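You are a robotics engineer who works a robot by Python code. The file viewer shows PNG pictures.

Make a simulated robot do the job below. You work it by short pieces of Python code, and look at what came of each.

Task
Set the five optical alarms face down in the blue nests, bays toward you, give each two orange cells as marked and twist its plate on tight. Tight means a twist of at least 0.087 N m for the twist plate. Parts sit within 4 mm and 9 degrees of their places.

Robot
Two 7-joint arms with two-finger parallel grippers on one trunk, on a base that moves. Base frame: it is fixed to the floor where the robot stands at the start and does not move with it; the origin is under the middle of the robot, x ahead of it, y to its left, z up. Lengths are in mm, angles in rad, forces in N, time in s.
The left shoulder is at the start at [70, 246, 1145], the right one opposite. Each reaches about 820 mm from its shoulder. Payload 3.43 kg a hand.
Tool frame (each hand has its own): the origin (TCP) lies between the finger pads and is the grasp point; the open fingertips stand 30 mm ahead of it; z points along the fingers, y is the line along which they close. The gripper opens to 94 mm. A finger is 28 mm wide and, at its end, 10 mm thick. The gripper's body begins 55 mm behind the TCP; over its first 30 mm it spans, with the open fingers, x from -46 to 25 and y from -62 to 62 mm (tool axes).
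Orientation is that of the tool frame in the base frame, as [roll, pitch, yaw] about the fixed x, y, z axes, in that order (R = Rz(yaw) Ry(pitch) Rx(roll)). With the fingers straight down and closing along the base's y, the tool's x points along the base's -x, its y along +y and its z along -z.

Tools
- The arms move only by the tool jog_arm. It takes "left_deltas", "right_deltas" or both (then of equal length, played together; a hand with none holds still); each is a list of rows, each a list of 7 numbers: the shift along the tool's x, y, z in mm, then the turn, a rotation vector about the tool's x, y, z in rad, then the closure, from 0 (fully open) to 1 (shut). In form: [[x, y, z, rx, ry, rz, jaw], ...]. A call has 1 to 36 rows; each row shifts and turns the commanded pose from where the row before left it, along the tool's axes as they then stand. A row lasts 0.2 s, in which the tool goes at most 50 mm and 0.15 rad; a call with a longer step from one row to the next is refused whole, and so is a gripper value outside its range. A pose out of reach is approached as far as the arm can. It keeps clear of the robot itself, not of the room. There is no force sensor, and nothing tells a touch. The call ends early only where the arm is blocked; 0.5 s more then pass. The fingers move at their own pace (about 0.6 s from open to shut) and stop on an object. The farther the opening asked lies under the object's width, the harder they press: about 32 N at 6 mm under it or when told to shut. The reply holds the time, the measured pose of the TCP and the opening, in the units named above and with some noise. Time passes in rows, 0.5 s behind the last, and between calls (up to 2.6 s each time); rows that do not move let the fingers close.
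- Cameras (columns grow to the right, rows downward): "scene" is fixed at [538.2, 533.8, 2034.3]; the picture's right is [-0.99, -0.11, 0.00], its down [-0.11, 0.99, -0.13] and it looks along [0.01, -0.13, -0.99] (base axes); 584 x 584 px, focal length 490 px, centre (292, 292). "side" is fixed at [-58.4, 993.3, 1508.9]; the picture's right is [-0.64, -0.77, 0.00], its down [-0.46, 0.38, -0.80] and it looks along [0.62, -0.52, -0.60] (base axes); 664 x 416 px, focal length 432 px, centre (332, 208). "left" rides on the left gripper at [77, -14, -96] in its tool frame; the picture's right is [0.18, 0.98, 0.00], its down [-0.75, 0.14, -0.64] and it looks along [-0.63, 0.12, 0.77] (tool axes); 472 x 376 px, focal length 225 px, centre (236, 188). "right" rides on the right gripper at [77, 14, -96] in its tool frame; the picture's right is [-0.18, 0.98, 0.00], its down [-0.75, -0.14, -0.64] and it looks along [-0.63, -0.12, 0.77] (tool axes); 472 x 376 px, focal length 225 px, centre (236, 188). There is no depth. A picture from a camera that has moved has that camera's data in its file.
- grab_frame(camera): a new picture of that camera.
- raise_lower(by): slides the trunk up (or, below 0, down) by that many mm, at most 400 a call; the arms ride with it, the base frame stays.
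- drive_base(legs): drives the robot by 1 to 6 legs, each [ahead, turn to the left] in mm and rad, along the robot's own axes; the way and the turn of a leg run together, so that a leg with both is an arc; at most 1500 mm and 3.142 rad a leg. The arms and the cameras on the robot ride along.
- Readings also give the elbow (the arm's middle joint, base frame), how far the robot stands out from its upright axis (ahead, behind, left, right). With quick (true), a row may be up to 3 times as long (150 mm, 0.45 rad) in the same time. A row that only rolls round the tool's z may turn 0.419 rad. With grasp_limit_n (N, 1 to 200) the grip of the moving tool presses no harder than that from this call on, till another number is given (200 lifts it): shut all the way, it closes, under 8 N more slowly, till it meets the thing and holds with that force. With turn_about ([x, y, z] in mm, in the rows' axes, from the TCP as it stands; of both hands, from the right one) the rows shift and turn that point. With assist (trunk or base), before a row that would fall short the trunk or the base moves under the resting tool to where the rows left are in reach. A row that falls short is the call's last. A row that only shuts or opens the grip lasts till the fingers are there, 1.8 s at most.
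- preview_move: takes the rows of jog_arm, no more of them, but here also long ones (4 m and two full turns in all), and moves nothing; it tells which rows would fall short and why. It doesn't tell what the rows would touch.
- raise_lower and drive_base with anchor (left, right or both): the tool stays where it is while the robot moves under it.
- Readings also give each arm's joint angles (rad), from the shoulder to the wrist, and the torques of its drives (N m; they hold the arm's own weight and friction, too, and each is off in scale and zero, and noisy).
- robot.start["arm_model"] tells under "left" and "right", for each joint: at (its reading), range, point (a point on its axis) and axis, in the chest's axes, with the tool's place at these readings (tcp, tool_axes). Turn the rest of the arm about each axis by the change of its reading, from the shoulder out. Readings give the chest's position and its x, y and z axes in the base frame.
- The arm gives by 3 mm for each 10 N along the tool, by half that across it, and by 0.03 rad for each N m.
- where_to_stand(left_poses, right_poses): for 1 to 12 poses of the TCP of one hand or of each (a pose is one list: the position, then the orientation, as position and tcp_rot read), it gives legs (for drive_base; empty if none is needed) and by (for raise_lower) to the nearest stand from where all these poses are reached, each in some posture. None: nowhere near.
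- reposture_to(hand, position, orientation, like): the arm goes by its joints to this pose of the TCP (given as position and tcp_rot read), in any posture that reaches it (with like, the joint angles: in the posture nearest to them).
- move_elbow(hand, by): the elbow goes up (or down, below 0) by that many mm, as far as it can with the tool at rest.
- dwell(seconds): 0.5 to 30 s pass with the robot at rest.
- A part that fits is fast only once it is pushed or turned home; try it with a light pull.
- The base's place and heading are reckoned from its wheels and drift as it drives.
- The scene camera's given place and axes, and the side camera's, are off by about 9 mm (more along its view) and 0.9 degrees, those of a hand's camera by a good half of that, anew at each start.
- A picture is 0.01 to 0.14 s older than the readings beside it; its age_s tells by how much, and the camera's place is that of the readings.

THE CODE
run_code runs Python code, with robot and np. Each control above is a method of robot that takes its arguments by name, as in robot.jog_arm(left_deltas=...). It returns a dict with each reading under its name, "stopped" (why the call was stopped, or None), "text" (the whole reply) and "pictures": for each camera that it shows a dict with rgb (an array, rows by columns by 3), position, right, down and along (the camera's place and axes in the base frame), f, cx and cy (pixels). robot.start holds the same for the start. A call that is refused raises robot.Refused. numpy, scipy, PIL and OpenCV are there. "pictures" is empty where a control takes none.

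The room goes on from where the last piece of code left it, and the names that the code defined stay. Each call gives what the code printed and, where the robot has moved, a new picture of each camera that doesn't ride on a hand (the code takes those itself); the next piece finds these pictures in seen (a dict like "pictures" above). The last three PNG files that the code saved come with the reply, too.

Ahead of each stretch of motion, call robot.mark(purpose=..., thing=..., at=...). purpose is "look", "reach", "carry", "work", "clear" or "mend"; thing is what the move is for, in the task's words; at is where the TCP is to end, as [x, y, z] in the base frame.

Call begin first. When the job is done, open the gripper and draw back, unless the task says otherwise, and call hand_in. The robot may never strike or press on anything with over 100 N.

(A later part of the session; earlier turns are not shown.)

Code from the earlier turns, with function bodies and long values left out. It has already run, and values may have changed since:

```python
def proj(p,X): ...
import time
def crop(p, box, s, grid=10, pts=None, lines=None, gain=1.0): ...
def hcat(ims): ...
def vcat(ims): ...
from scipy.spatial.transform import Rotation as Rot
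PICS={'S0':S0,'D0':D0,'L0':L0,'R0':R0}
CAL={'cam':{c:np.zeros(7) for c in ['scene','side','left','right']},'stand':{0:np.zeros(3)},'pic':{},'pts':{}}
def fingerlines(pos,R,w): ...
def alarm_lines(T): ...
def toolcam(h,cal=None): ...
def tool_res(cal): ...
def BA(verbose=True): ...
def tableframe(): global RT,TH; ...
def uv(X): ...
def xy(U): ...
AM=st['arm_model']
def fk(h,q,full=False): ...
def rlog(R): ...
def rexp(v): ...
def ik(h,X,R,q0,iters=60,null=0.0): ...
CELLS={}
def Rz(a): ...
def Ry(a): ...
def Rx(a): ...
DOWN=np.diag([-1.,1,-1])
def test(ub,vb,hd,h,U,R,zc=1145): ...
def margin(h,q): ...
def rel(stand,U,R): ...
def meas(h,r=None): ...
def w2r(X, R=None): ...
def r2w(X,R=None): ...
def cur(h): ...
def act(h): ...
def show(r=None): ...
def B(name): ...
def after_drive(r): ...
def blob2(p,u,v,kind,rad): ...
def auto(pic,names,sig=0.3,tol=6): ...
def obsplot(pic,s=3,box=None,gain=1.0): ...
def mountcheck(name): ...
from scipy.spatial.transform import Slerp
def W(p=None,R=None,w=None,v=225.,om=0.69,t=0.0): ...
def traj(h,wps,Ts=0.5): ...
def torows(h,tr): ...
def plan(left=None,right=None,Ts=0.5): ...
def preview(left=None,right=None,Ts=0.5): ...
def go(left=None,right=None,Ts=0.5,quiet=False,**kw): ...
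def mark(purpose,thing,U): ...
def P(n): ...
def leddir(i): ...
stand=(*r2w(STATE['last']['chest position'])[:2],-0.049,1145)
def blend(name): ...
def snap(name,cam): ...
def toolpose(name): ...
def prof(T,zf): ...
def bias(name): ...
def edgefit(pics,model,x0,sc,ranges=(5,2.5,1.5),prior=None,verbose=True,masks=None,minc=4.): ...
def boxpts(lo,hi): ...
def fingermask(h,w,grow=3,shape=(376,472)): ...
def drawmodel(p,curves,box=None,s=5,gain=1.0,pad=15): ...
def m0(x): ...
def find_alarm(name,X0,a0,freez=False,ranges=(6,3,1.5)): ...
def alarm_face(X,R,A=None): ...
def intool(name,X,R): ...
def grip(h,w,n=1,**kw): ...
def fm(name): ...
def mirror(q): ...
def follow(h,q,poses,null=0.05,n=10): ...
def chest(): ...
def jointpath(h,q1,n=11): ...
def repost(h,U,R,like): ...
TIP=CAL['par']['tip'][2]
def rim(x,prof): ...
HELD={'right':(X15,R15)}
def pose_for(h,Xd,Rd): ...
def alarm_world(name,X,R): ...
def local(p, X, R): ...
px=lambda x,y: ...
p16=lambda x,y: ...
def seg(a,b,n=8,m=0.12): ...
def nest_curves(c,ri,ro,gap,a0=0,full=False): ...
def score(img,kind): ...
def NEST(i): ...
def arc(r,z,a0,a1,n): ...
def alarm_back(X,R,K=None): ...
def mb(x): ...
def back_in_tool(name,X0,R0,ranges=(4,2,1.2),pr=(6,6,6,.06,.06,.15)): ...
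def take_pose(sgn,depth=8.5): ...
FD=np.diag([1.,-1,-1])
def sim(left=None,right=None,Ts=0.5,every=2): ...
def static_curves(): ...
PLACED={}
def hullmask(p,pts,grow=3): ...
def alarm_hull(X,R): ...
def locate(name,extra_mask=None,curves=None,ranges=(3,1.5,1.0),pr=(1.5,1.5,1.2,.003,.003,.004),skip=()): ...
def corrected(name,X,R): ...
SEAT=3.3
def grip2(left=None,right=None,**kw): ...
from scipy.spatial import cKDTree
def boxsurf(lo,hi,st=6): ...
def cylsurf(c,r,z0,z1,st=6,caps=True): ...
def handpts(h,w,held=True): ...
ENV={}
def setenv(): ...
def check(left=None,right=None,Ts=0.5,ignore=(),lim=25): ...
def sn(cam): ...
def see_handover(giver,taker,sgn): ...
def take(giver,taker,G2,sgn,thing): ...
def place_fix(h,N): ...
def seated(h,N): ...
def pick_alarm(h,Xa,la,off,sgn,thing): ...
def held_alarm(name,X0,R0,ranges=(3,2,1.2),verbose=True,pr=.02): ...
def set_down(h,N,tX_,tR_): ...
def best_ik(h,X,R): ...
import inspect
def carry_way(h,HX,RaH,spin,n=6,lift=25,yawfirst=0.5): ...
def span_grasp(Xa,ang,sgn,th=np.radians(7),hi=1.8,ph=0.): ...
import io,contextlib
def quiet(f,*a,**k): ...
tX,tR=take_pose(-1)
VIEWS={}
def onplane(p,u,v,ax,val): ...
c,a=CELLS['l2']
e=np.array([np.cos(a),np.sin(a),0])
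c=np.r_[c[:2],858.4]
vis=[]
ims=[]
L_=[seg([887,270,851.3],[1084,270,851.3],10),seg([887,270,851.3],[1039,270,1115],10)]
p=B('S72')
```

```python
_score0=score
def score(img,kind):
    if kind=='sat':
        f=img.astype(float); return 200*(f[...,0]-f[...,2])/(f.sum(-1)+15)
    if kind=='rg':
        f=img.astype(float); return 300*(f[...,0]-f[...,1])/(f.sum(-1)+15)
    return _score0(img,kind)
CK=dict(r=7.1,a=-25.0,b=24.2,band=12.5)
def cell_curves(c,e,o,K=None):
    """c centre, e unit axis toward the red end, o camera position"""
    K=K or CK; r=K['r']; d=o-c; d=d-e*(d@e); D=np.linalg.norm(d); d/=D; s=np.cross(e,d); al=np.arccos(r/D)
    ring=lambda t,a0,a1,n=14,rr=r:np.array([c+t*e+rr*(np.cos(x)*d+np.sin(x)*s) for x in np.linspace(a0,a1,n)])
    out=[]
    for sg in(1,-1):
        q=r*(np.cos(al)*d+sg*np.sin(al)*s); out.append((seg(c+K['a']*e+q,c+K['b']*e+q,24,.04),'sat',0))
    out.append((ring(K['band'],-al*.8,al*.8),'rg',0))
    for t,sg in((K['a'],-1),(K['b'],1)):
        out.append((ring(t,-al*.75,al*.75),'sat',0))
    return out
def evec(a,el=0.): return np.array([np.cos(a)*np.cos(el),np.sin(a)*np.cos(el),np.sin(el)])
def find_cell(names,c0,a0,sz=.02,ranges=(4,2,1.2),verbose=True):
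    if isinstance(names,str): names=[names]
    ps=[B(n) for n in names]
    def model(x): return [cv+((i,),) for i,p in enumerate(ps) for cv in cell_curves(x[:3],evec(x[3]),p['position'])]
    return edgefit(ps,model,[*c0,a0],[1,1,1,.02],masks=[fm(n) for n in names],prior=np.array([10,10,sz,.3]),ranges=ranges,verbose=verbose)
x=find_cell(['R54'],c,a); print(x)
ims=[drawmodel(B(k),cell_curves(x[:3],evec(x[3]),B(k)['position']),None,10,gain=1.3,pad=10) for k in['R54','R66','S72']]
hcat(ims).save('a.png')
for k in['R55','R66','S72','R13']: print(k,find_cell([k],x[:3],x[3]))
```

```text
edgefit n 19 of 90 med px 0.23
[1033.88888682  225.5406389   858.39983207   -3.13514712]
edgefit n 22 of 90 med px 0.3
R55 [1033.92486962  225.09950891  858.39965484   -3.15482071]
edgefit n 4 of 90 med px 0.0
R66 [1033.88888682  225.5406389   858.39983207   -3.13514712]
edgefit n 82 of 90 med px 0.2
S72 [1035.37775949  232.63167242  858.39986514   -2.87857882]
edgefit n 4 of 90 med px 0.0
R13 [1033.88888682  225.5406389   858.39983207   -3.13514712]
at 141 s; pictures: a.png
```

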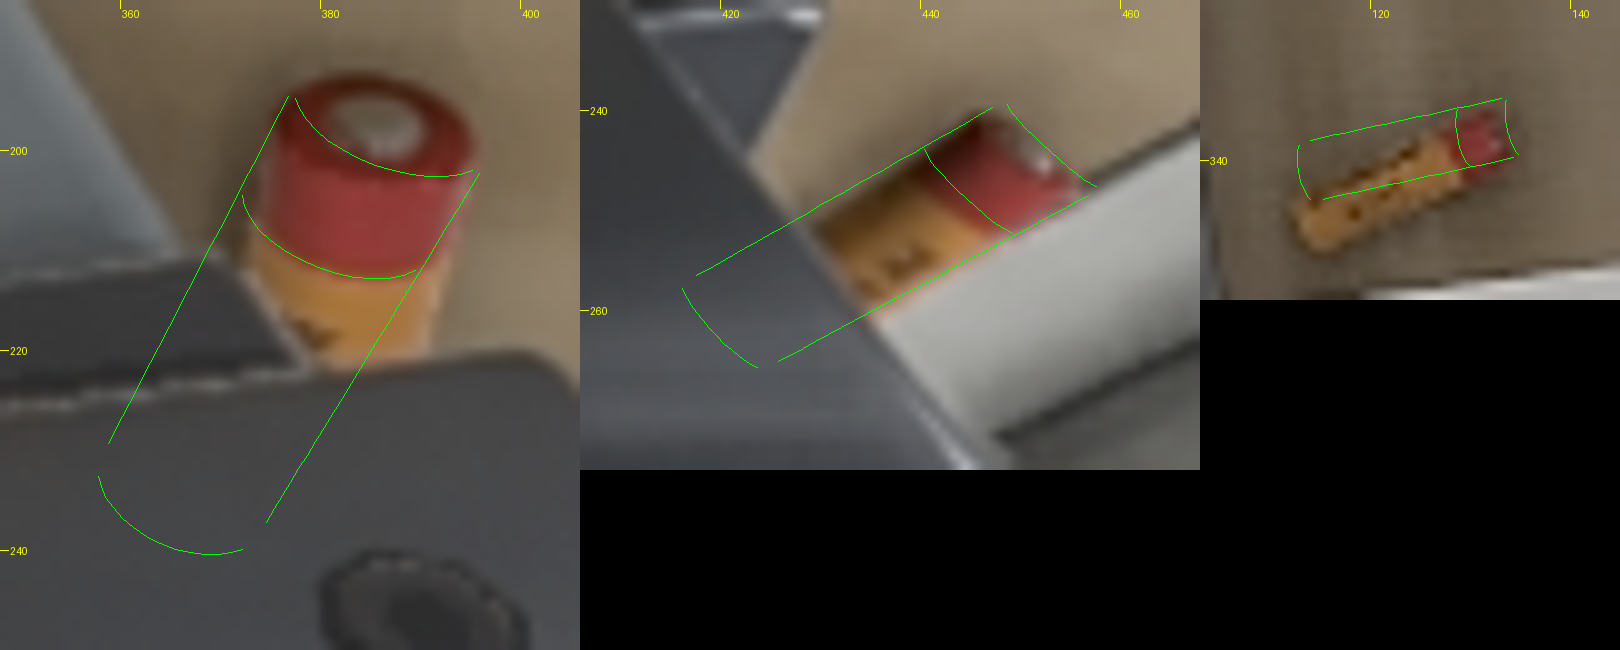

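```python
CELLS['l2']=(np.array([1035.2,232.6,858.4]),-2.89)
def cell_curves(c,e,o,K=None):
    K=K or CK; r=K['r']; d=o-c; d=d-e*(d@e); D=np.linalg.norm(d); d/=D; s=np.cross(e,d); al=np.arccos(r/D)
    ring=lambda t,a0,a1,n=14,rr=r:np.array([c+t*e+rr*(np.cos(x)*d+np.sin(x)*s) for x in np.linspace(a0,a1,n)])
    out=[]
    for sg in(1,-1):
        q=r*(np.cos(al)*d+sg*np.sin(al)*s); out.append((seg(c+K['a']*e+q,c+K['b']*e+q,24,.04),'sat',0))
    out.append((ring(K['band'],-al*.8,al*.8),'rg',0))
    for t,sg in((K['a'],-1),(K['b'],1)):
        seen_=(o-c-t*e)@e*sg>0
        out.append((ring(t,np.pi-al*.75,np.pi+al*.75) if seen_ and sg>0 else ring(t,-al*.75,al*.75),'sat',0))
    return out
def cell_grasp(c,a,sx,roll=0.,pitch=0.,off=0.,beyond=2.8):
    """sx=+1: tool x toward the red end. roll>0 leans the wrist toward tool -y, pitch>0 toward tool +x"""
    e=evec(a); x=sx*e; z=np.array([0,0,-1.]); R=np.stack([x,np.cross(z,x),z],1)@Rx(-roll)@Ry(-pitch)
    return c+off*e-(TIP-beyond)*R[:,2],R
ENV['base1']=boxsurf((887,270,851),(1084,692,853),8)
c,a=CELLS['l2']
trees={k:cKDTree(ENV[k]) for k in('sheet1','wall','base1')}
st2=None
for ro in(6,9,12):
  for pi_ in(4,7,10):
    g,R=cell_grasp(c,a,1,np.radians(ro),np.radians(pi_),5,2.0); Pn=g+handpts('right',22)@R.T
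    print(ro,pi_,np.round(g),np.round(g-190*R[:,2]),{k:round(t.query(Pn)[0].min()) for k,t in trees.items()},'table',round(Pn[:,2].min()-851.3,1))
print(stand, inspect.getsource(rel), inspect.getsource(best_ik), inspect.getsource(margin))
```

```text
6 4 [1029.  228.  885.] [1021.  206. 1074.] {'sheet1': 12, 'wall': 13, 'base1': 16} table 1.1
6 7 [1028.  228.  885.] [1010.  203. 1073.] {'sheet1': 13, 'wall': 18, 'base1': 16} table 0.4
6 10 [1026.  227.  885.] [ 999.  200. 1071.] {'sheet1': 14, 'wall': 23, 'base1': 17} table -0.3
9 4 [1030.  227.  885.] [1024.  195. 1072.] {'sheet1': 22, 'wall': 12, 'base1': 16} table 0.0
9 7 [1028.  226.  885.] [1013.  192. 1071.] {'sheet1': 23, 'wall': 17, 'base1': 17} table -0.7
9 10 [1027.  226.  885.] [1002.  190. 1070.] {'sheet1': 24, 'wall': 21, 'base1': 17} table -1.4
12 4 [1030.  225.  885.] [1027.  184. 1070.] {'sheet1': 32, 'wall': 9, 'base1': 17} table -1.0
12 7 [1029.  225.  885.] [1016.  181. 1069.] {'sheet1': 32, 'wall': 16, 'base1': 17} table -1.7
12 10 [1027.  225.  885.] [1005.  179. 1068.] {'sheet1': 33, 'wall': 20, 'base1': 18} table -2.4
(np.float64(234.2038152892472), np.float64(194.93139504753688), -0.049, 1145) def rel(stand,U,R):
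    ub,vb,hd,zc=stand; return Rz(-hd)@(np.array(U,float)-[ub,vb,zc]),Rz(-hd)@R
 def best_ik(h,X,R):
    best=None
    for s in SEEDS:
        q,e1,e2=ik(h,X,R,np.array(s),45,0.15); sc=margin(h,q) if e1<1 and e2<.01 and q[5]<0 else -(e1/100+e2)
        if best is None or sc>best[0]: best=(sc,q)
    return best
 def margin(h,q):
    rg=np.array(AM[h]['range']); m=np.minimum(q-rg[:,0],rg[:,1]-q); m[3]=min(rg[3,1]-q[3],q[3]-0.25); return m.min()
at 141 s; pictures: none, as the robot has not moved
```

```python
g,R=cell_grasp(c,a,1,np.radians(7),np.radians(7),4,2.0); gl2=(g,R)
pp=pose_for('left',NEST(1)+[0,0,42],FD); Xr,Rr_=cur('right')
wl=[W(t=0.6),W(pp[0]+[10,0,28],pp[1]),W(pp[0],v=70)]
pre=g-42*R[:,2]
Rv=Rot.from_matrix(np.array([Rr_,R])); Rm=Slerp([0,1],Rv)(0.8).as_matrix()
wr=[W(Xr-50*Rr_[:,2],v=110),W(np.array([925,200,985]),Rm,40),W(pre+[-8,-8,18],R,24,v=160),W(pre,v=80)]
check(wl,wr+[W(g,v=100)],lim=35); preview(wl,wr+[W(g)]); sim(wl,wr)
```

```text
rows 21 
  hands: 0:8 1:9 2:26 
  r-sheet1: 12:30 13:29 14:26 15:25 16:23 17:21 18:17 19:16 20:16 
  r-wall: 16:25 17:20 18:18 19:17 20:17 
  r-table: 17:34 18:16 19:4 20:0 
  l-nest1: 18:33 19:25 20:23 
  l-placed2: 18:34 19:27 20:25 
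  r-base1: 18:28 19:18 20:16
21 rows: every row is in reach
0 l [ 646.  451. 1044.] z[ 0.5 -0.9  0. ] cam[ 517.  501. 1043.] r [ 680.  384. 1002.] z[-0.4  0.9  0.1] cam[643. 252. 988.]
2 l [ 646.  451. 1044.] z[ 0.5 -0.9  0. ] cam[ 517.  501. 1043.] r [696. 355. 998.] z[-0.4  0.9  0.1] cam[658. 222. 985.]
4 l [ 643.  454. 1040.] z[ 0.5 -0.9 -0.1] cam[ 512.  497. 1054.] r [733. 322. 994.] z[-0.4  0.9 -0.1] cam[ 693.  190. 1001.]
6 l [ 635.  462. 1031.] z[ 0.6 -0.8 -0.3] cam[ 507.  485. 1076.] r [781. 292. 992.] z[-0.3  0.9 -0.3] cam[ 732.  167. 1026.]
8 l [ 628.  470. 1022.] z[ 0.6 -0.6 -0.5] cam[ 510.  470. 1095.] r [828. 262. 990.] z[-0.3  0.8 -0.6] cam[ 770.  150. 1047.]
10 l [ 620.  478. 1013.] z[ 0.5 -0.5 -0.7] cam[ 521.  454. 1107.] r [875. 232. 987.] z[-0.2  0.6 -0.8] cam[ 806.  139. 1063.]
12 l [ 612.  486. 1005.] z[ 0.4 -0.3 -0.8] cam[ 539.  439. 1112.] r [924. 207. 982.] z[-0.1  0.4 -0.9] cam[ 843.  137. 1070.]
14 l [604. 495. 996.] z[ 0.3 -0.2 -1. ] cam[ 561.  426. 1108.] r [979. 208. 961.] z[ 0.   0.3 -1. ] cam[ 888.  158. 1054.]
16 l [596. 502. 986.] z[ 0.1 -0.  -1. ] cam[ 585.  417. 1094.] r [1019.  217.  937.] z[ 0.1  0.2 -1. ] cam[ 923.  180. 1030.]
18 l [588. 505. 967.] z[-0.  0. -1.] cam[ 588.  415. 1072.] r [1025.  221.  927.] z[ 0.1  0.1 -1. ] cam[ 929.  185. 1019.]
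20 l [584. 505. 956.] z[-0.  0. -1.] cam[ 584.  415. 1061.] r [1025.  221.  927.] z[ 0.1  0.1 -1. ] cam[ 929.  185. 1019.]
at 141 s; pictures: scene, side
```

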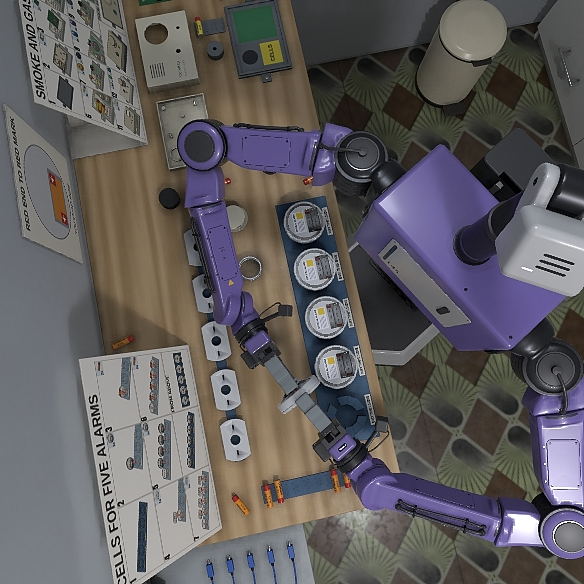

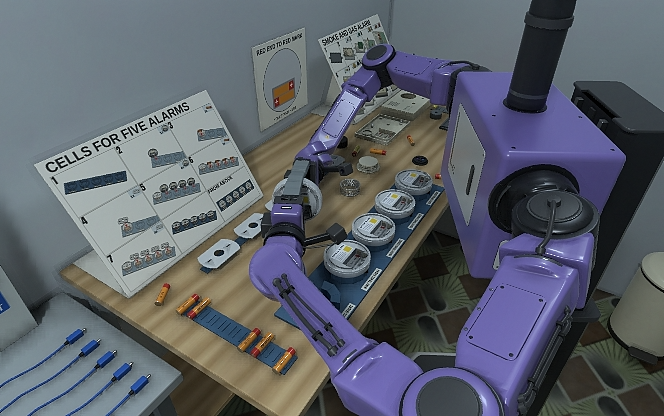

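```python
wr=[W(Xr-50*Rr_[:,2],v=110),W(np.array([925,185,985]),Rm,40),W(pre+[-10,-10,18],R,24,v=140),W(pre,v=60)]
mark('carry','optical alarm 5',pose_for('left',NEST(1)+[0,0,SEAT],FD)[0])
go(wl,wr)
tX_,tR_,n=place_fix('left',1)
print(tX_,np.round(rlog(tR_@cur('left')[1].T),3))
drawmodel(B(n),static_curves()+alarm_back(*alarm_world(n,*HELD['left'])),(0,0,472,300),3,gain=1.3).save('a.png')
nr=sn('right'); x=find_cell(nr,c,a); print(x,bias(nr))
hcat([crop(B(nr),(0,0,472,376),2,50,gain=1.3),drawmodel(B(nr),cell_curves(x[:3],evec(x[3]),B(nr)['position']),None,9,gain=1.4)]).save('b.png')
```

```text
left bench [583.4 504.7 955.6] err [-0.7 -0.4 -0.7] [ 0.    -0.005  0.001] w 53.1 q [ 2.68  0.02  0.42  2.1  -0.14 -0.76  1.9 ] elb [ 357.  523. 1390.]
right bench [1024.9  221.6  924.9] err [-0.3  0.2 -1.6] [ 0.001 -0.002 -0.   ] w 24.7 q [ 2.04  0.47  0.37  1.04 -0.22 -1.12  0.58] elb [ 739.   41. 1240.]
t 145.6 stopped None chest [208.1, 275.9, 1144.9]
edgefit n 209 of 260 med px 0.14
slip [ 0.54  0.03 -0.15] [-0.004  0.006 -0.002]
edgefit n 45 of 513 med px 0.13
locate L74 [-0.44 -0.16 -2.28] [-0.      0.0001  0.0001]
bias [-0.3 -0.4 -3.6]
[583.99875187 505.65261139 919.31980295] [ 0.006 -0.002 -0.002]
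edgefit n 70 of 90 med px 0.23
[1036.0127425   232.78613409  858.4011322    -2.90192149] [-0.10243359  0.65014876 -1.04988773]
at 146 s; pictures: scene, side, a.png, b.png
```

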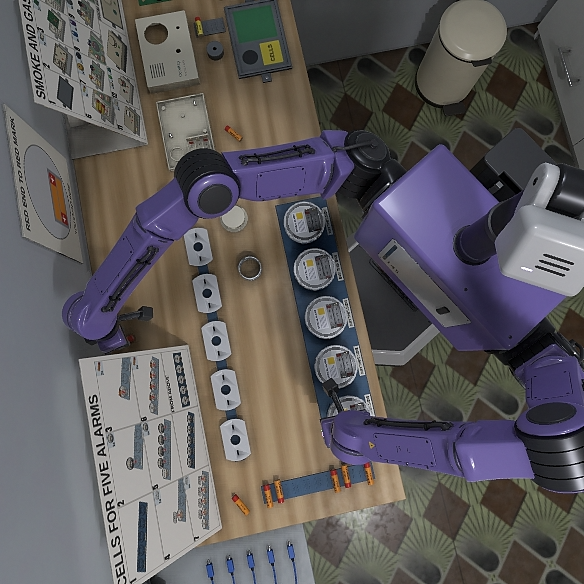

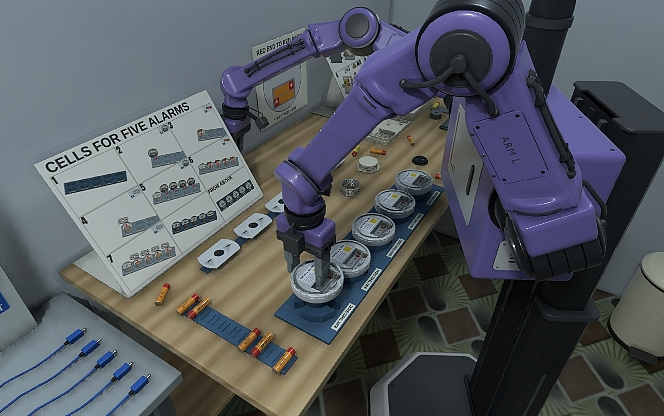

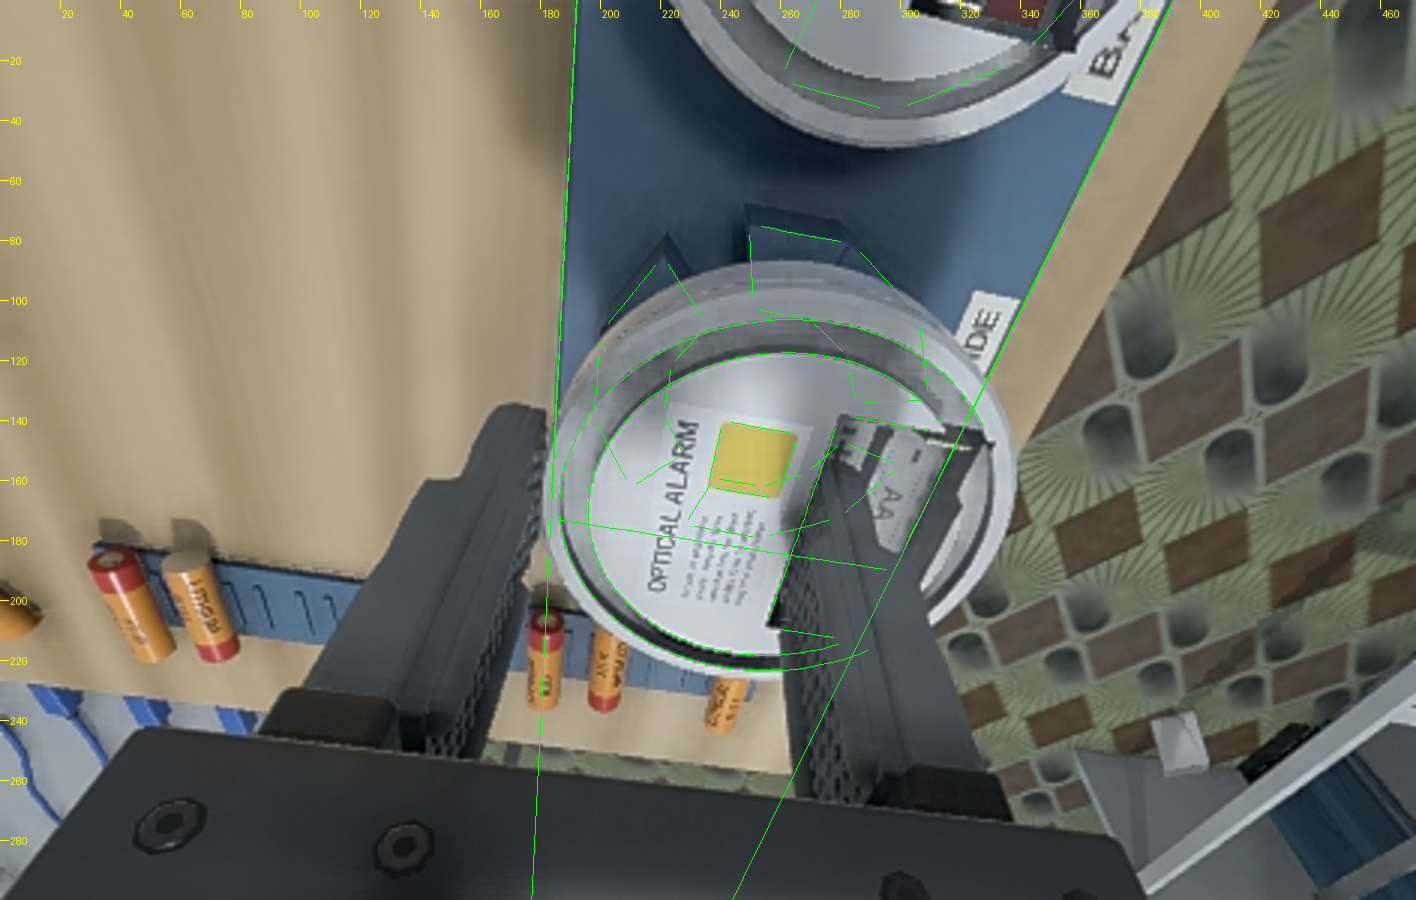

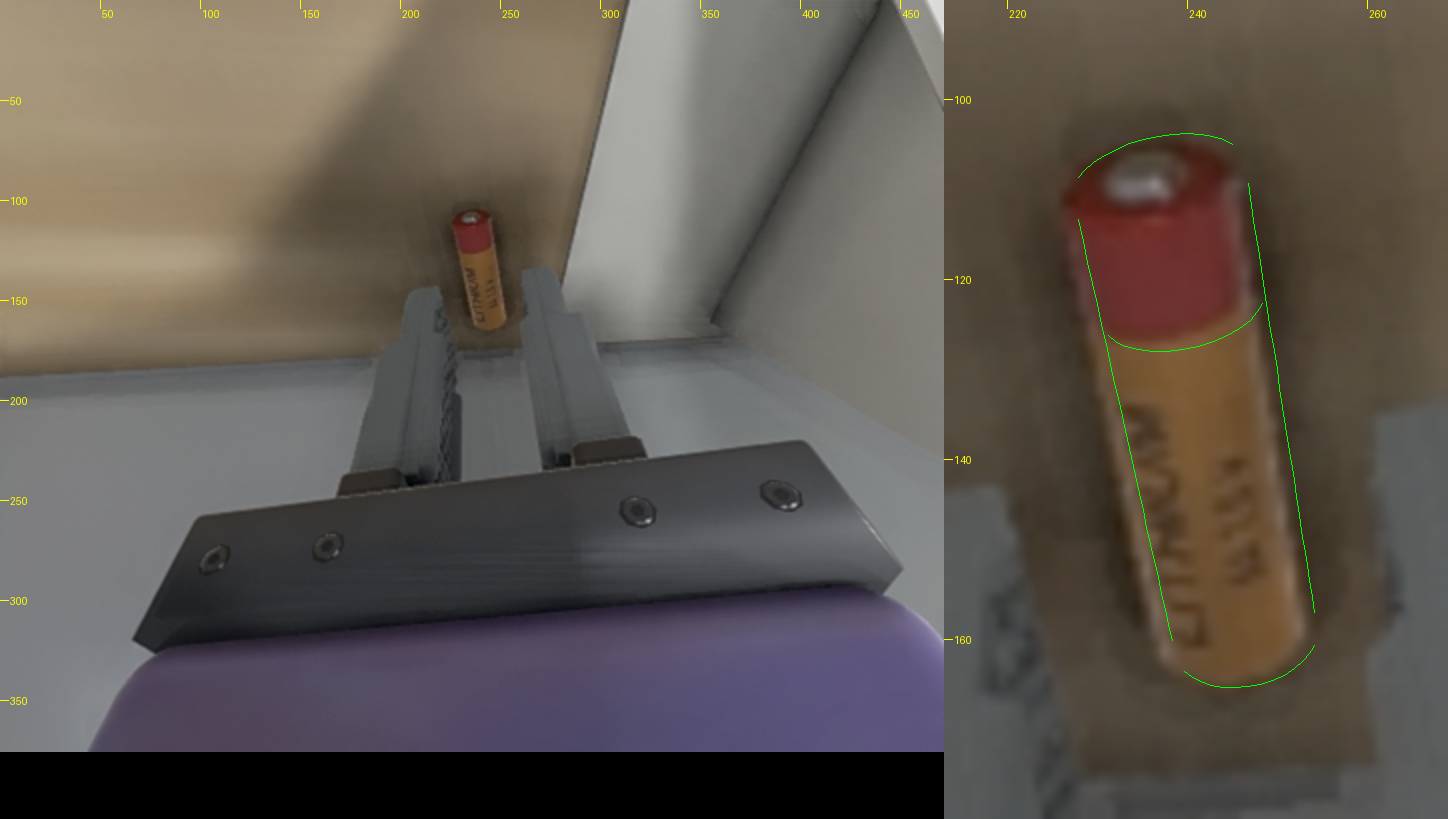

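```python
tX_[2]=917.4; tR_=cur('left')[1]@rexp(0.5*rlog(cur('left')[1].T@tR_))
set_down('left',1,tX_,tR_)
src=inspect.getsource(edgefit)
src=src.replace("if (i,k) not in cache: cache[i,k]=ndi.gaussian_filter(score(pics[i]['rgb'],k),0.5)","if (i,k) not in cache: cache[i,k]=[ndi.gaussian_filter(pics[i]['rgb'][...,m].astype(float),0.5) for m in range(3)] if k=='rgb' else ndi.gaussian_filter(score(pics[i]['rgb'],k),0.5)")
src=src.replace("I=ndi.map_coordinates(chan(i,k),[S[...,1]-.5,S[...,0]-.5],order=1,mode='nearest')","I=np.stack([ndi.map_coordinates(ch,[S[...,1]-.5,S[...,0]-.5],order=1,mode='nearest') for ch in chan(i,k)],-1) if k=='rgb' else ndi.map_coordinates(chan(i,k),[S[...,1]-.5,S[...,0]-.5],order=1,mode='nearest')")
src=src.replace("G=(I[:,4:]-I[:,:-4]); ss","G=(I[:,4:]-I[:,:-4]); G=np.linalg.norm(G,axis=-1)/1.5 if k=='rgb' else G; ss")
exec(src)
def cell_curves(c,e,o,K=None):
    K=K or CK; r=K['r']; d=o-c; d=d-e*(d@e); D=np.linalg.norm(d); d/=D; s=np.cross(e,d); al=np.arccos(r/D)
    ring=lambda t,a0,a1,n=14,rr=r:np.array([c+t*e+rr*(np.cos(x)*d+np.sin(x)*s) for x in np.linspace(a0,a1,n)])
    out=[]
    for sg in(1,-1):
        q=r*(np.cos(al)*d+sg*np.sin(al)*s); out.append((seg(c+K['a']*e+q,c+K['b']*e+q,24,.04),'rgb',0))
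    out.append((ring(K['band'],-al*.7,al*.7),'rg',0))
    for t,sg in((K['a'],-1),(K['b'],1)):
        seen_=(o-c-t*e)@e*sg>0
        out.append((ring(t,np.pi-al*.7,np.pi+al*.7) if seen_ and sg>0 else ring(t,-al*.7,al*.7),'rg',0))
    return out
nr=sn('right'); p=B(nr)
y=edgefit([p],lambda y:cell_curves(np.r_[y[0],y[1],858.4],evec(y[2]),p['position'],dict(r=y[3],a=-25+y[4],b=24.2-y[4],band=y[5])),[x[0],x[1]-.8,x[3],7.1,0,12.5],[1,1,.02,1,1,1],masks=[fm(nr)],ranges=(2,1.2,1.2)); print(y)
drawmodel(p,cell_curves(np.r_[y[0],y[1],858.4],evec(y[2]),p['position'],dict(r=y[3],a=-25+y[4],b=24.2-y[4],band=y[5])),None,10,gain=1.5).save('b.png')
```

```text
left bench [583.7 504.7 919.6] err [-0.3 -0.9  2.2] [ 0.     0.001 -0.   ] w 53.1 q [ 2.58 -0.02  0.4   2.08 -0.2  -0.66  1.89] elb [ 383.  525. 1375.]
right bench [1024.6  220.5  925.9] err [-0.7 -0.9 -0.6] [ 0.001 -0.002 -0.   ] w 24.7 q [ 2.04  0.47  0.37  1.04 -0.22 -1.11  0.58] elb [ 737.   40. 1240.]
t 147.2 stopped None chest [208.6, 275.4, 1145.5]
edgefit n 211 of 260 med px 0.14
edgefit n 26 of 429 med px 0.08
locate L76 [-0.25  0.93 -2.2 ] [ 0.     -0.      0.0001]
on nest 1 [0.2 0.  2.8] [-0.003  0.005  0.002] slip [ 0.    0.   -0.02]
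left bench [583.5 505.6 917.1] err [-0.5 -0.  -0.3] [-0.003  0.004  0.002] w 64.2 q [ 2.58 -0.02  0.4   2.08 -0.2  -0.65  1.89] elb [ 384.  523. 1374.]
right bench [1025.6  222.3  925. ] err [ 0.4  0.9 -1.5] [ 0.002 -0.003  0.001] w 24.7 q [ 2.04  0.47  0.37  1.04 -0.22 -1.12  0.58] elb [ 737.   40. 1242.]
t 147.7 stopped None chest [207.6, 276.5, 1145.1]
edgefit n 88 of 90 med px 0.11
[1037.12900894  232.12280274   -2.90697276    7.29156208    0.26685496   14.44360943]
at 148 s; pictures: scene, side, b.png
```

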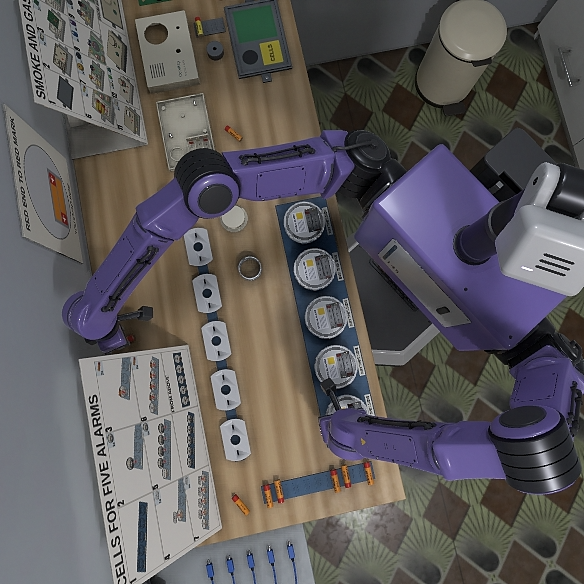

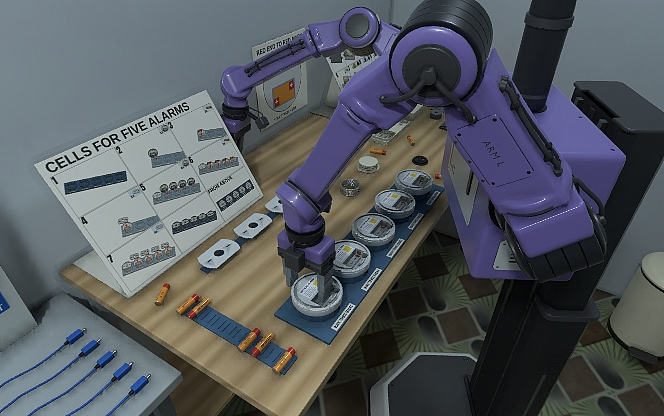

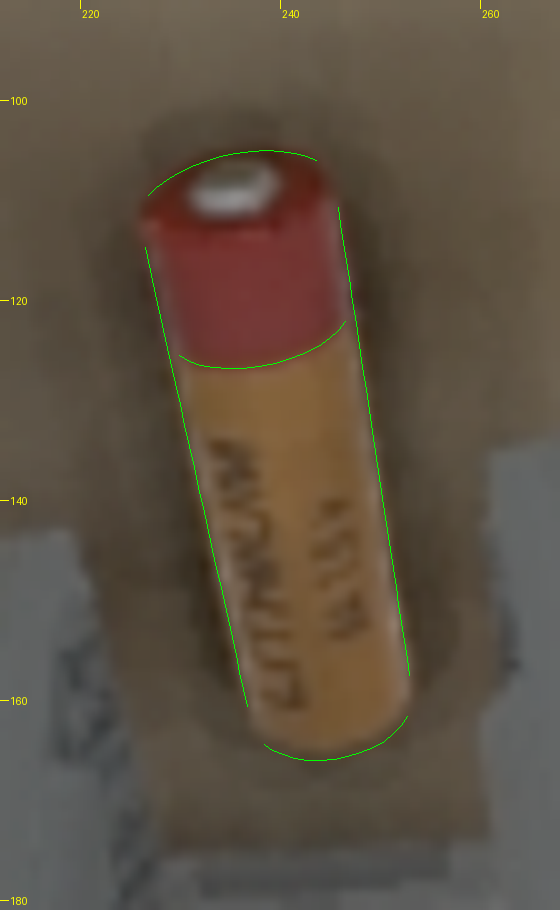

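```python
CK=dict(r=7.2,a=-24.9,b=24.0,band=14.3)
PLACED[1]=(NEST(1)+[0.2,0,SEAT],FD); setenv()
CAL['pic'].pop('L74',None)
s=sn('scene'); d=sn('side'); ims=[]
for k,(c,a) in list(CELLS.items()):
    if k=='l2': continue
    if k[0]=='r':
        x=find_cell(['S50','S1','L74','D51'] if k in('r4','r5') else ['S1','L74','D1'],np.r_[c[:2],863],a,sz=5,ranges=(2,1.5,1.2))
    else: x=find_cell(['S1'] if k=='l1' else ['S0','S1'],np.r_[c[:2],858.5],a,ranges=(2,1.5,1.2))
    print(k,np.round(x[:3],1),round(np.degrees(x[3]),1)); CELLS[k]=(x[:3],x[3])
    p=B('L74' if k[0]=='r' else 'S1'); ims.append(drawmodel(p,cell_curves(x[:3],evec(x[3]),p['position']),None,7,gain=1.3,pad=6))
vcat([hcat(ims[:5]),hcat(ims[5:])]).save('a.png')
def Rpsi(psi): return Rz(np.radians(psi))@DOWN
def tasklist():
    T=[]
    for k in('r1','r3','r5'): T.append(('left',k,CELLS[k][0]+[0,0,27],Rpsi(90)))
    T+=[('left','l1+',CELLS['l1'][0]+[0,0,27],Rpsi(116)),('left','l1-',CELLS['l1'][0]+[0,0,27],Rpsi(-64))]
    for N in(1,2,3,4): T.append(('left',f'N{N}',NEST(N)+[-25,0,52],Rpsi(90)))
    for N in(3,4,5): T.append(('right',f'N{N}',NEST(N)+[-25,0,52],Rpsi(90)))
    T+=[('right','N5-',NEST(5)+[-25,0,52],Rpsi(-90)),('right','l3',CELLS['l3'][0]+[0,0,27],Rpsi(9)),('right','l4+',CELLS['l4'][0]+[0,0,27],Rpsi(128)),('right','l4-',CELLS['l4'][0]+[0,0,27],Rpsi(-52)),('right','l5',CELLS['l5'][0]+[0,0,27],Rpsi(17))]
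    for h,N in(('left',1),('left',3),('right',3),('right',5)): T.append((h,f'H{N}',P(f'H{N}')+[0,0,25],Rpsi(90)))
    return T
t0=time.time()
for S_ in[(235,194,-.05,1145),(200,183,0,1145),(170,176,0,1145),(200,183,0,1200),(205,180,.12,1145)]:
    print(S_,' '.join(f"{h[0]}{k}:{best_ik(h,*rel(S_,U,R))[0]:.2f}" for h,k,U,R in tasklist()),round(time.time()-t0))
```

```text
edgefit n 237 of 270 med px 0.31
r1 [540.6 643.6 860.1] -90.0
edgefit n 227 of 270 med px 0.29
r2 [592.7 638.2 860.4] 89.6
edgefit n 235 of 270 med px 0.3
r3 [618.7 643.6 859.9] -89.8
edgefit n 346 of 360 med px 0.33
r4 [749.  638.  860.7] 90.2
edgefit n 342 of 360 med px 0.28
r5 [775.  643.7 860.1] -90.0
edgefit n 92 of 90 med px 0.22
l1 [840.3 650.4 858.5] -64.6
edgefit n 154 of 180 med px 0.21
l3 [739.6 -98.4 858.5] -165.4
edgefit n 164 of 180 med px 0.26
l4 [ 683.6 -219.9  858.5] -54.1
edgefit n 108 of 180 med px 0.2
l5 [515.4 -68.5 858.5] 20.3
(235, 194, -0.05, 1145) lr1:0.22 lr3:0.45 lr5:0.79 ll1+:0.79 ll1-:0.80 lN1:-0.23 lN2:-0.28 lN3:0.07 lN4:0.15 rN3:0.44 rN4:0.27 rN5:0.05 rN5-:0.05 rl3:0.80 rl4+:0.69 rl4-:0.69 rl5:-0.22 lH1:0.61 lH3:0.41 rH3:-0.12 rH5:0.82 3
(200, 183, 0, 1145) lr1:0.37 lr3:0.61 lr5:0.92 ll1+:0.32 ll1-:0.32 lN1:0.09 lN2:0.07 lN3:0.20 lN4:0.17 rN3:0.47 rN4:0.36 rN5:0.13 rN5-:0.13 rl3:0.90 rl4+:0.77 rl4-:0.77 rl5:-0.03 lH1:0.72 lH3:0.41 rH3:-0.24 rH5:0.78 6
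(170, 176, 0, 1145) lr1:0.48 lr3:0.68 lr5:0.69 ll1+:-0.26 ll1-:-0.24 lN1:0.21 lN2:0.17 lN3:0.29 lN4:0.21 rN3:0.45 rN4:0.47 rN5:0.25 rN5-:0.25 rl3:1.05 rl4+:0.89 rl4-:0.89 rl5:0.11 lH1:0.61 lH3:0.45 rH3:-0.49 rH5:0.56 9
(200, 183, 0, 1200) lr1:0.42 lr3:0.68 lr5:0.86 ll1+:0.12 ll1-:0.12 lN1:0.13 lN2:0.11 lN3:0.24 lN4:0.07 rN3:0.45 rN4:0.39 rN5:0.17 rN5-:0.17 rl3:0.96 rl4+:0.82 rl4-:0.82 rl5:0.08 lH1:0.77 lH3:0.44 rH3:-0.32 rH5:0.74 11
(205, 180, 0.12, 1145) lr1:0.43 lr3:0.68 lr5:0.76 ll1+:-0.16 ll1-:-0.15 lN1:0.18 lN2:0.16 lN3:0.29 lN4:0.13 rN3:0.59 rN4:0.24 rN5:-0.02 rN5-:-0.02 rl3:0.75 rl4+:0.64 rl4-:0.64 rl5:-0.31 lH1:0.67 lH3:0.33 rH3:0.22 rH5:1.02 14
at 148 s; pictures: a.png
```

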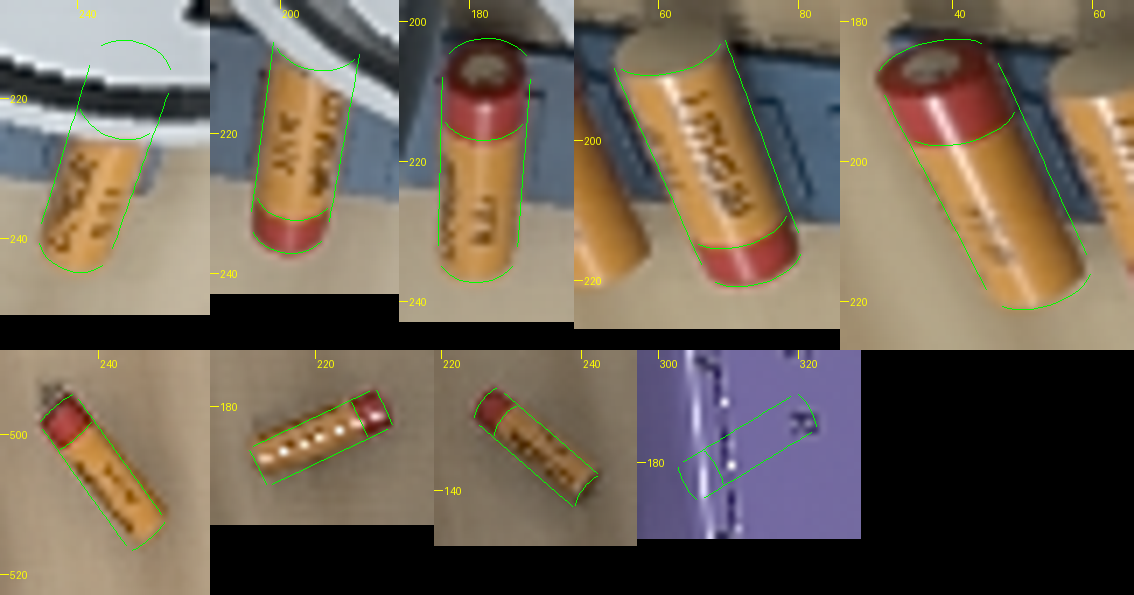

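```python
CELLS['l5']=(np.array([515.,-68.3,858.5]),np.radians(18)); CELLS['l3']=(np.array([739.3,-99,858.5]),np.radians(-169))
gl1=cell_grasp(*CELLS['l1'],1,np.radians(10)); print(gl1[0]-190*gl1[1][:,2])
T=[t for t in tasklist() if t[1] in('r1','r5','N1','N2','N3','N4','N5','l5','H1','H5')]+[('left','l1',*gl1),('left','l1m',*cell_grasp(*CELLS['l1'],-1,np.radians(-10)))]
for S_ in[(170,176,0,1145),(170,176,0,1190),(165,178,-.06,1170),(150,172,-.04,1160),(180,178,-.03,1200)]:
    print(S_,' '.join(f"{h[0]}{k}:{best_ik(h,*rel(S_,U,R))[0]:.2f}" for h,k,U,R in T))
S_=(170,176,0,1170)
for h,k,U,R in T: print(h,k,np.round(best_ik(h,*rel(S_,U,R))[1],2))
print(AM['left']['range'])
```

```text
[ 874.25882051  666.47173435 1071.56904816]
(170, 176, 0, 1145) lr1:0.48 lr5:0.69 lN1:0.21 lN2:0.17 lN3:0.29 lN4:0.21 rN3:0.45 rN4:0.47 rN5:0.25 rl5:0.11 lH1:0.61 rH5:0.56 ll1:-0.73 ll1m:-0.66
(170, 176, 0, 1190) lr1:0.52 lr5:0.63 lN1:0.23 lN2:0.20 lN3:0.32 lN4:0.13 rN3:0.44 rN4:0.49 rN5:0.27 rl5:0.16 lH1:0.54 rH5:0.48 ll1:-0.78 ll1m:-0.74
(165, 178, -0.06, 1170) lr1:0.47 lr5:0.73 lN1:0.19 lN2:0.15 lN3:0.27 lN4:0.18 rN3:0.38 rN4:0.55 rN5:0.33 rl5:0.21 lH1:0.66 rH5:0.23 ll1:-0.66 ll1m:-0.60
(150, 172, -0.04, 1160) lr1:0.54 lr5:0.56 lN1:0.26 lN2:0.21 lN3:0.32 lN4:0.21 rN3:0.38 rN4:0.59 rN5:0.37 rl5:0.23 lH1:0.47 rH5:-0.04 ll1:-0.88 ll1m:-0.80
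(180, 178, -0.03, 1200) lr1:0.48 lr5:0.75 lN1:0.18 lN2:0.15 lN3:0.27 lN4:0.11 rN3:0.41 rN4:0.49 rN5:0.27 rl5:0.17 lH1:0.69 rH5:0.49 ll1:-0.62 ll1m:-0.58
left r1 [ 2.08  1.78  0.85  2.02 -1.24 -1.7   2.38]
left r5 [ 1.73  0.79  0.87  0.91 -0.69 -1.42  1.96]
left N1 [ 2.71  0.19 -0.23  2.29 -0.06 -0.45  1.56]
left N2 [ 2.65  0.28  0.19  2.33 -0.64 -0.56  2.48]
left N3 [ 2.58 -0.01  0.48  2.21 -0.39 -0.56  2.62]
left N4 [ 2.51 -0.24  0.69  1.96 -0.25 -0.69  2.8 ]
right N3 [ 1.63  0.04  1.38  1.69 -1.04 -1.64  0.56]
right N4 [ 1.7   0.43  1.3   2.03 -1.09 -1.58  0.49]
right N5 [ 1.76  0.84  1.21  2.26 -1.14 -1.58  0.29]
right l5 [ 1.93  1.25  0.85  2.38 -1.34 -1.46  1.25]
left H1 [ 1.7   0.5   0.88  0.83 -0.62 -1.43  2.17]
right H5 [ 1.68  0.13  0.9   0.77 -0.58 -1.44 -0.66]
left l1 [ 1.63  0.4  -0.1   0.36  0.54 -1.68  2.11]
left l1m [ 1.65  0.47  0.24  0.46  0.24 -1.62 -1.  ]
[[-1.15192, 2.96706], [-0.40143, 2.56563], [-2.56563, 2.56563], [0.03491, 2.51327], [-2.86234, 2.86234], [-2.86234, 2.86234], [-3.00197, 3.00197]]
at 148 s; pictures: none, as the robot has not moved
```

```python
for S_ in[(170,176,-.03,1145),(165,178,-.06,1145)]:
    print([round(best_ik('left',*rel(S_,*cell_grasp(*CELLS['l1'],1,np.radians(r_))))[0],2) for r_ in(0,-6,-10)])
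nr=sn('right'); x=find_cell(nr,CELLS['l2'][0]+[1,0,0],-2.9,ranges=(3,1.5,1.2)); print(x,bias(nr))
c,a=x[:3],x[3]; g,R=cell_grasp(c,a,1,np.radians(7),np.radians(7),4,2.0)
e_=act('right')[0]-cur('right')[0]; gc=g-(bias(nr)-e_)*[1,1,0]; print(g,gc,e_)
check(right=[W(gc,R,22,v=60)])
```

```text
[np.float64(-0.18), np.float64(0.28), np.float64(0.49)]
[np.float64(-0.14), np.float64(0.32), np.float64(0.51)]
edgefit n 92 of 90 med px 0.14
[1037.04962512  232.11317539  858.40010506   -2.90638454] [ 0.12810894  0.91278401 -0.94597272]
[1030.7069071   227.21535406  885.15284084] [1030.98282139  227.18411355  885.15284084] [ 0.40402323  0.88154349 -1.52894603]
rows 6 
  r-sheet1: 0:21 1:20 2:18 3:17 4:16 5:17 
  r-wall: 0:20 1:19 2:17 3:16 4:15 5:15 
  r-table: 2:21 3:10 4:3 5:0 
  r-base1: 3:23 4:18 5:17
at 148 s; pictures: none, as the robot has not moved
```

```python
def cell_in_tool(name,X0,e0,pr=(4,4,4,.06,.06),ranges=(3,1.5,1.2),verbose=True):
    h=PICS[name]['cam']; tc=dict(toolcam(h)); tc['rgb']=PICS[name]['rgb']; sg=np.sign(e0[0])
    ee=lambda y:(lambda v:v/np.linalg.norm(v))(e0+[0,y[3],y[4]])
    y=edgefit([tc],lambda y:cell_curves(X0+y[:3],ee(y),tc['position']),[0]*5,[1,1,1,.02,.02],masks=[fm(name)],ranges=ranges,prior=np.array(pr)/3,verbose=verbose)
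    return X0+y[:3],ee(y),tc
g1,R1=cell_grasp(*CELLS['r1'],1)
Xl_=cur('left')[0]
wl=[W(Xl_+[0,0,36],v=70),W(g1+[0,-40,58],R1,30,v=170),W(g1+[0,0,30],w=24,v=110)]
wr=[W(gc+[0,0,8]-6*R[:,2],R,22,v=50),W(gc,v=30)]
check(wl,wr); 
mark('reach','orange cell',gc)
go(wl,wr,Ts=0.4)
nr=sn('right'); x=find_cell(nr,c,a,ranges=(3,1.5,1.2)); Xe,Re=intool(nr,x[:3],Rz(x[3])); print('cell in tool (table height)',np.round(Xe,2),np.round(Re[:,0],3),'planned',R.T@(c-g))
X_,e_,tc=cell_in_tool(nr,Xe,Re[:,0]); print(np.round(X_,2),np.round(e_,3))
nl=sn('left'); x1=find_cell(nl,*CELLS['r1'],sz=2); print(x1,bias(nl))
hcat([drawmodel(tc,cell_curves(X_,e_,tc['position']),(190,100,300,220),8,gain=1.5),drawmodel(B(nl),cell_curves(x1[:3],evec(x1[3]),B(nl)['position']),(180,80,300,200),8,gain=1.2)]).save('a.png')
```

```text
rows 11 
  l-nest1: 0:15 1:23 
  l-placed1: 0:1 1:1 2:13 3:21 4:23 5:21 
  r-sheet1: 0:21 1:20 2:18 3:17 4:16 5:16 6:16 7:17 8:17 9:17 10:17 
  r-wall: 0:20 1:19 2:17 3:16 4:15 5:15 6:15 7:15 8:15 9:15 10:15 
  r-table: 3:17 4:10 5:5 6:1 7:0 8:0 9:0 10:0 
  r-base1: 4:23 5:19 6:17 7:17 8:17 9:17 10:17
left bench [540.3 643.3 915.6] err [-0.3 -0.4 -0.9] [ 0.002 -0.002 -0.003] w 24.2 q [ 2.59  0.28  0.11  2.07 -0.36 -0.69  1.64] elb [ 331.  606. 1367.]
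right bench [1030.9  227.8  884.5] err [-0.1  0.6 -0.7] [0.002 0.003 0.001] w 22.7 q [ 1.92  0.44  0.38  0.95 -0.2  -1.07  0.56] elb [ 747.   56. 1211.]
t 150.5 stopped None chest [207.5, 276.1, 1144.1]
edgefit n 76 of 90 med px 0.19
cell in tool (table height) [-2.33 -1.2  26.6 ] [ 0.993  0.    -0.12 ] planned [-3.97018461 -0.         27.64353869]
edgefit n 76 of 90 med px 0.18
[-2.35 -1.23 26.96] [ 0.99   0.002 -0.138]
edgefit n 91 of 90 med px 0.15
[540.86373473 646.27236247 855.35529786  -1.572761  ] [ 0.0488512  -0.83722753 -1.31558144]
at 151 s; pictures: scene, side, a.png
```

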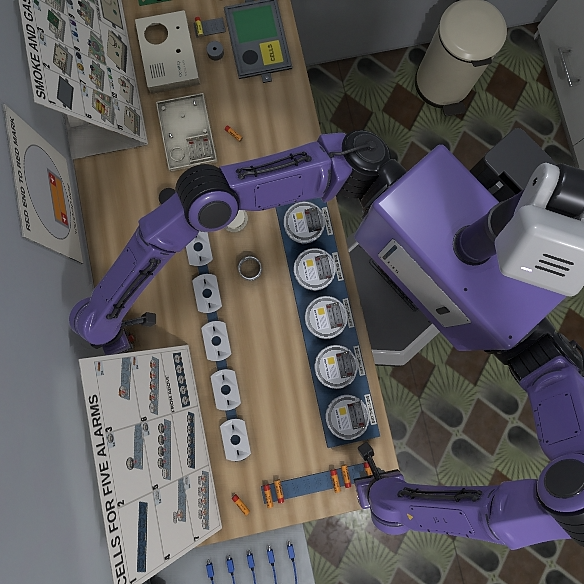

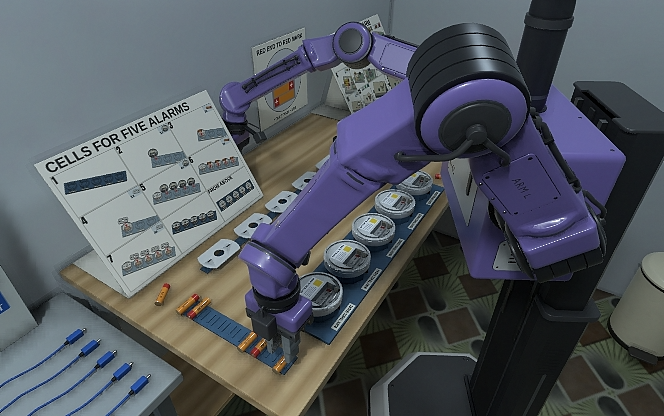

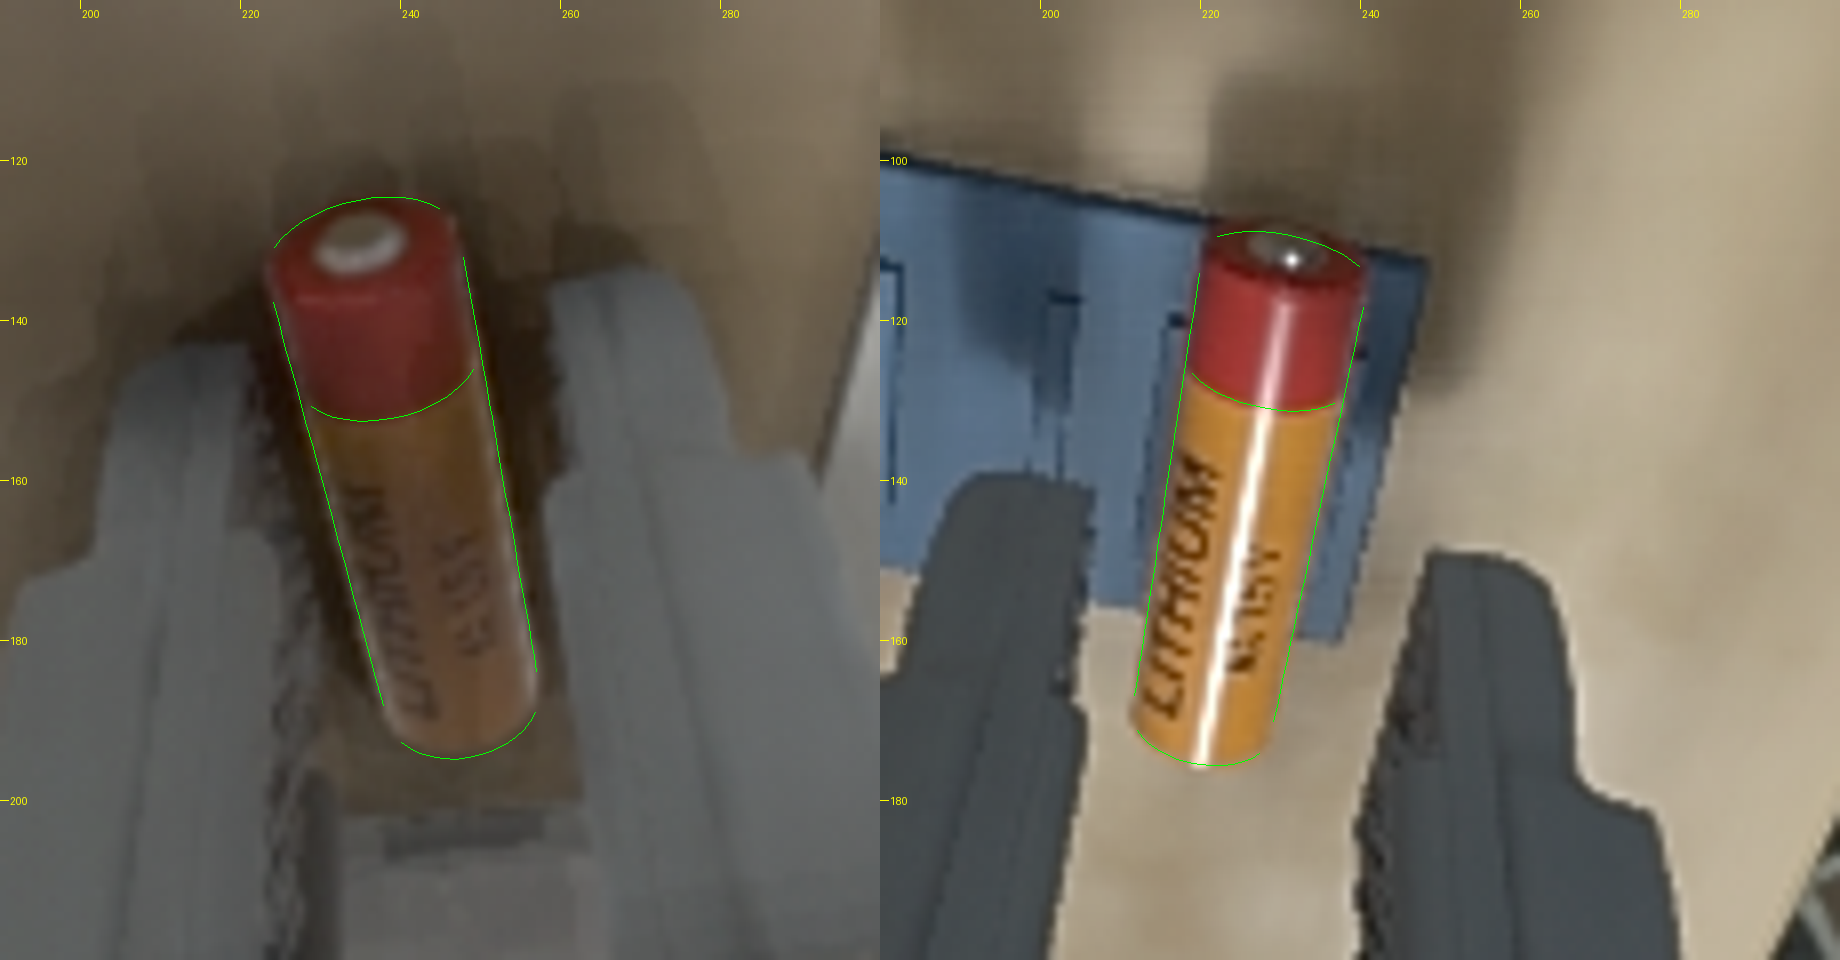

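```python
x1=find_cell(nl,np.r_[CELLS['r1'][0][:2],860.3],-np.pi/2,ranges=(3,1.5,1.2)); print(x1)
c1,a1=x1[:3],-np.pi/2
g1,R1=cell_grasp(c1,a1,1); e_=act('left')[0]-cur('left')[0]; gc1=g1-(bias(nl)-e_)*[1,1,0]
mark('reach','orange cell',gc1)
go([W(gc1+[0,0,9],R1,22,v=70),W(gc1,v=35)],[W(w=5,t=.4)],Ts=0.3)
nr=sn('right'); X_,e_,tc=cell_in_tool(nr,X_*[1,0,1],np.array([.993,0,-.122])); print('right holds',np.round(X_,2),np.round(e_,3)); CH={'right':(X_,e_)}
nl=sn('left'); x=find_cell(nl,c1,a1,ranges=(3,1.5,1.2)); Xe,Re=intool(nl,x[:3],Rz(x[3])); print('cell in tool (table height)',np.round(Xe,2),np.round(Re[:,0],3))
X2,e2,tc2=cell_in_tool(nl,Xe,Re[:,0]); print(np.round(X2,2),np.round(e2,3))
hcat([drawmodel(tc,cell_curves(X_,e_,tc['position']),(190,100,300,220),8,gain=1.5),drawmodel(tc2,cell_curves(X2,e2,tc2['position']),(180,100,300,220),8,gain=1.2)]).save('a.png')
```

```text
edgefit n 88 of 90 med px 0.32
[541.18201883 643.77873561 860.29732813  -1.57636556]
left bench [539.5 644.1 884.9] err [-1.3 -0.1 -1.8] [ 0.002 -0.003 -0.004] w 22.3 q [ 2.5   0.25  0.1   2.05 -0.39 -0.61  1.62] elb [ 351.  608. 1353.]
right bench [1031.8  227.6  885.3] err [0.8 0.4 0.1] [0.002 0.001 0.001] w 12.7 q [ 1.93  0.44  0.38  0.96 -0.2  -1.07  0.56] elb [ 746.   57. 1209.]
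t 151.9 stopped None chest [207.2, 275.6, 1144.2]
edgefit n 33 of 90 med px 0.14
right holds [-2.66 -0.92 27.68] [ 0.987  0.044 -0.157]
edgefit n 80 of 90 med px 0.24
cell in tool (table height) [-0.01  0.32 25.39] [ 1.     0.007 -0.002]
edgefit n 92 of 90 med px 0.19
[-1.67  0.7  28.46] [ 1.     0.    -0.022]
at 152 s; pictures: scene, side, a.png
```

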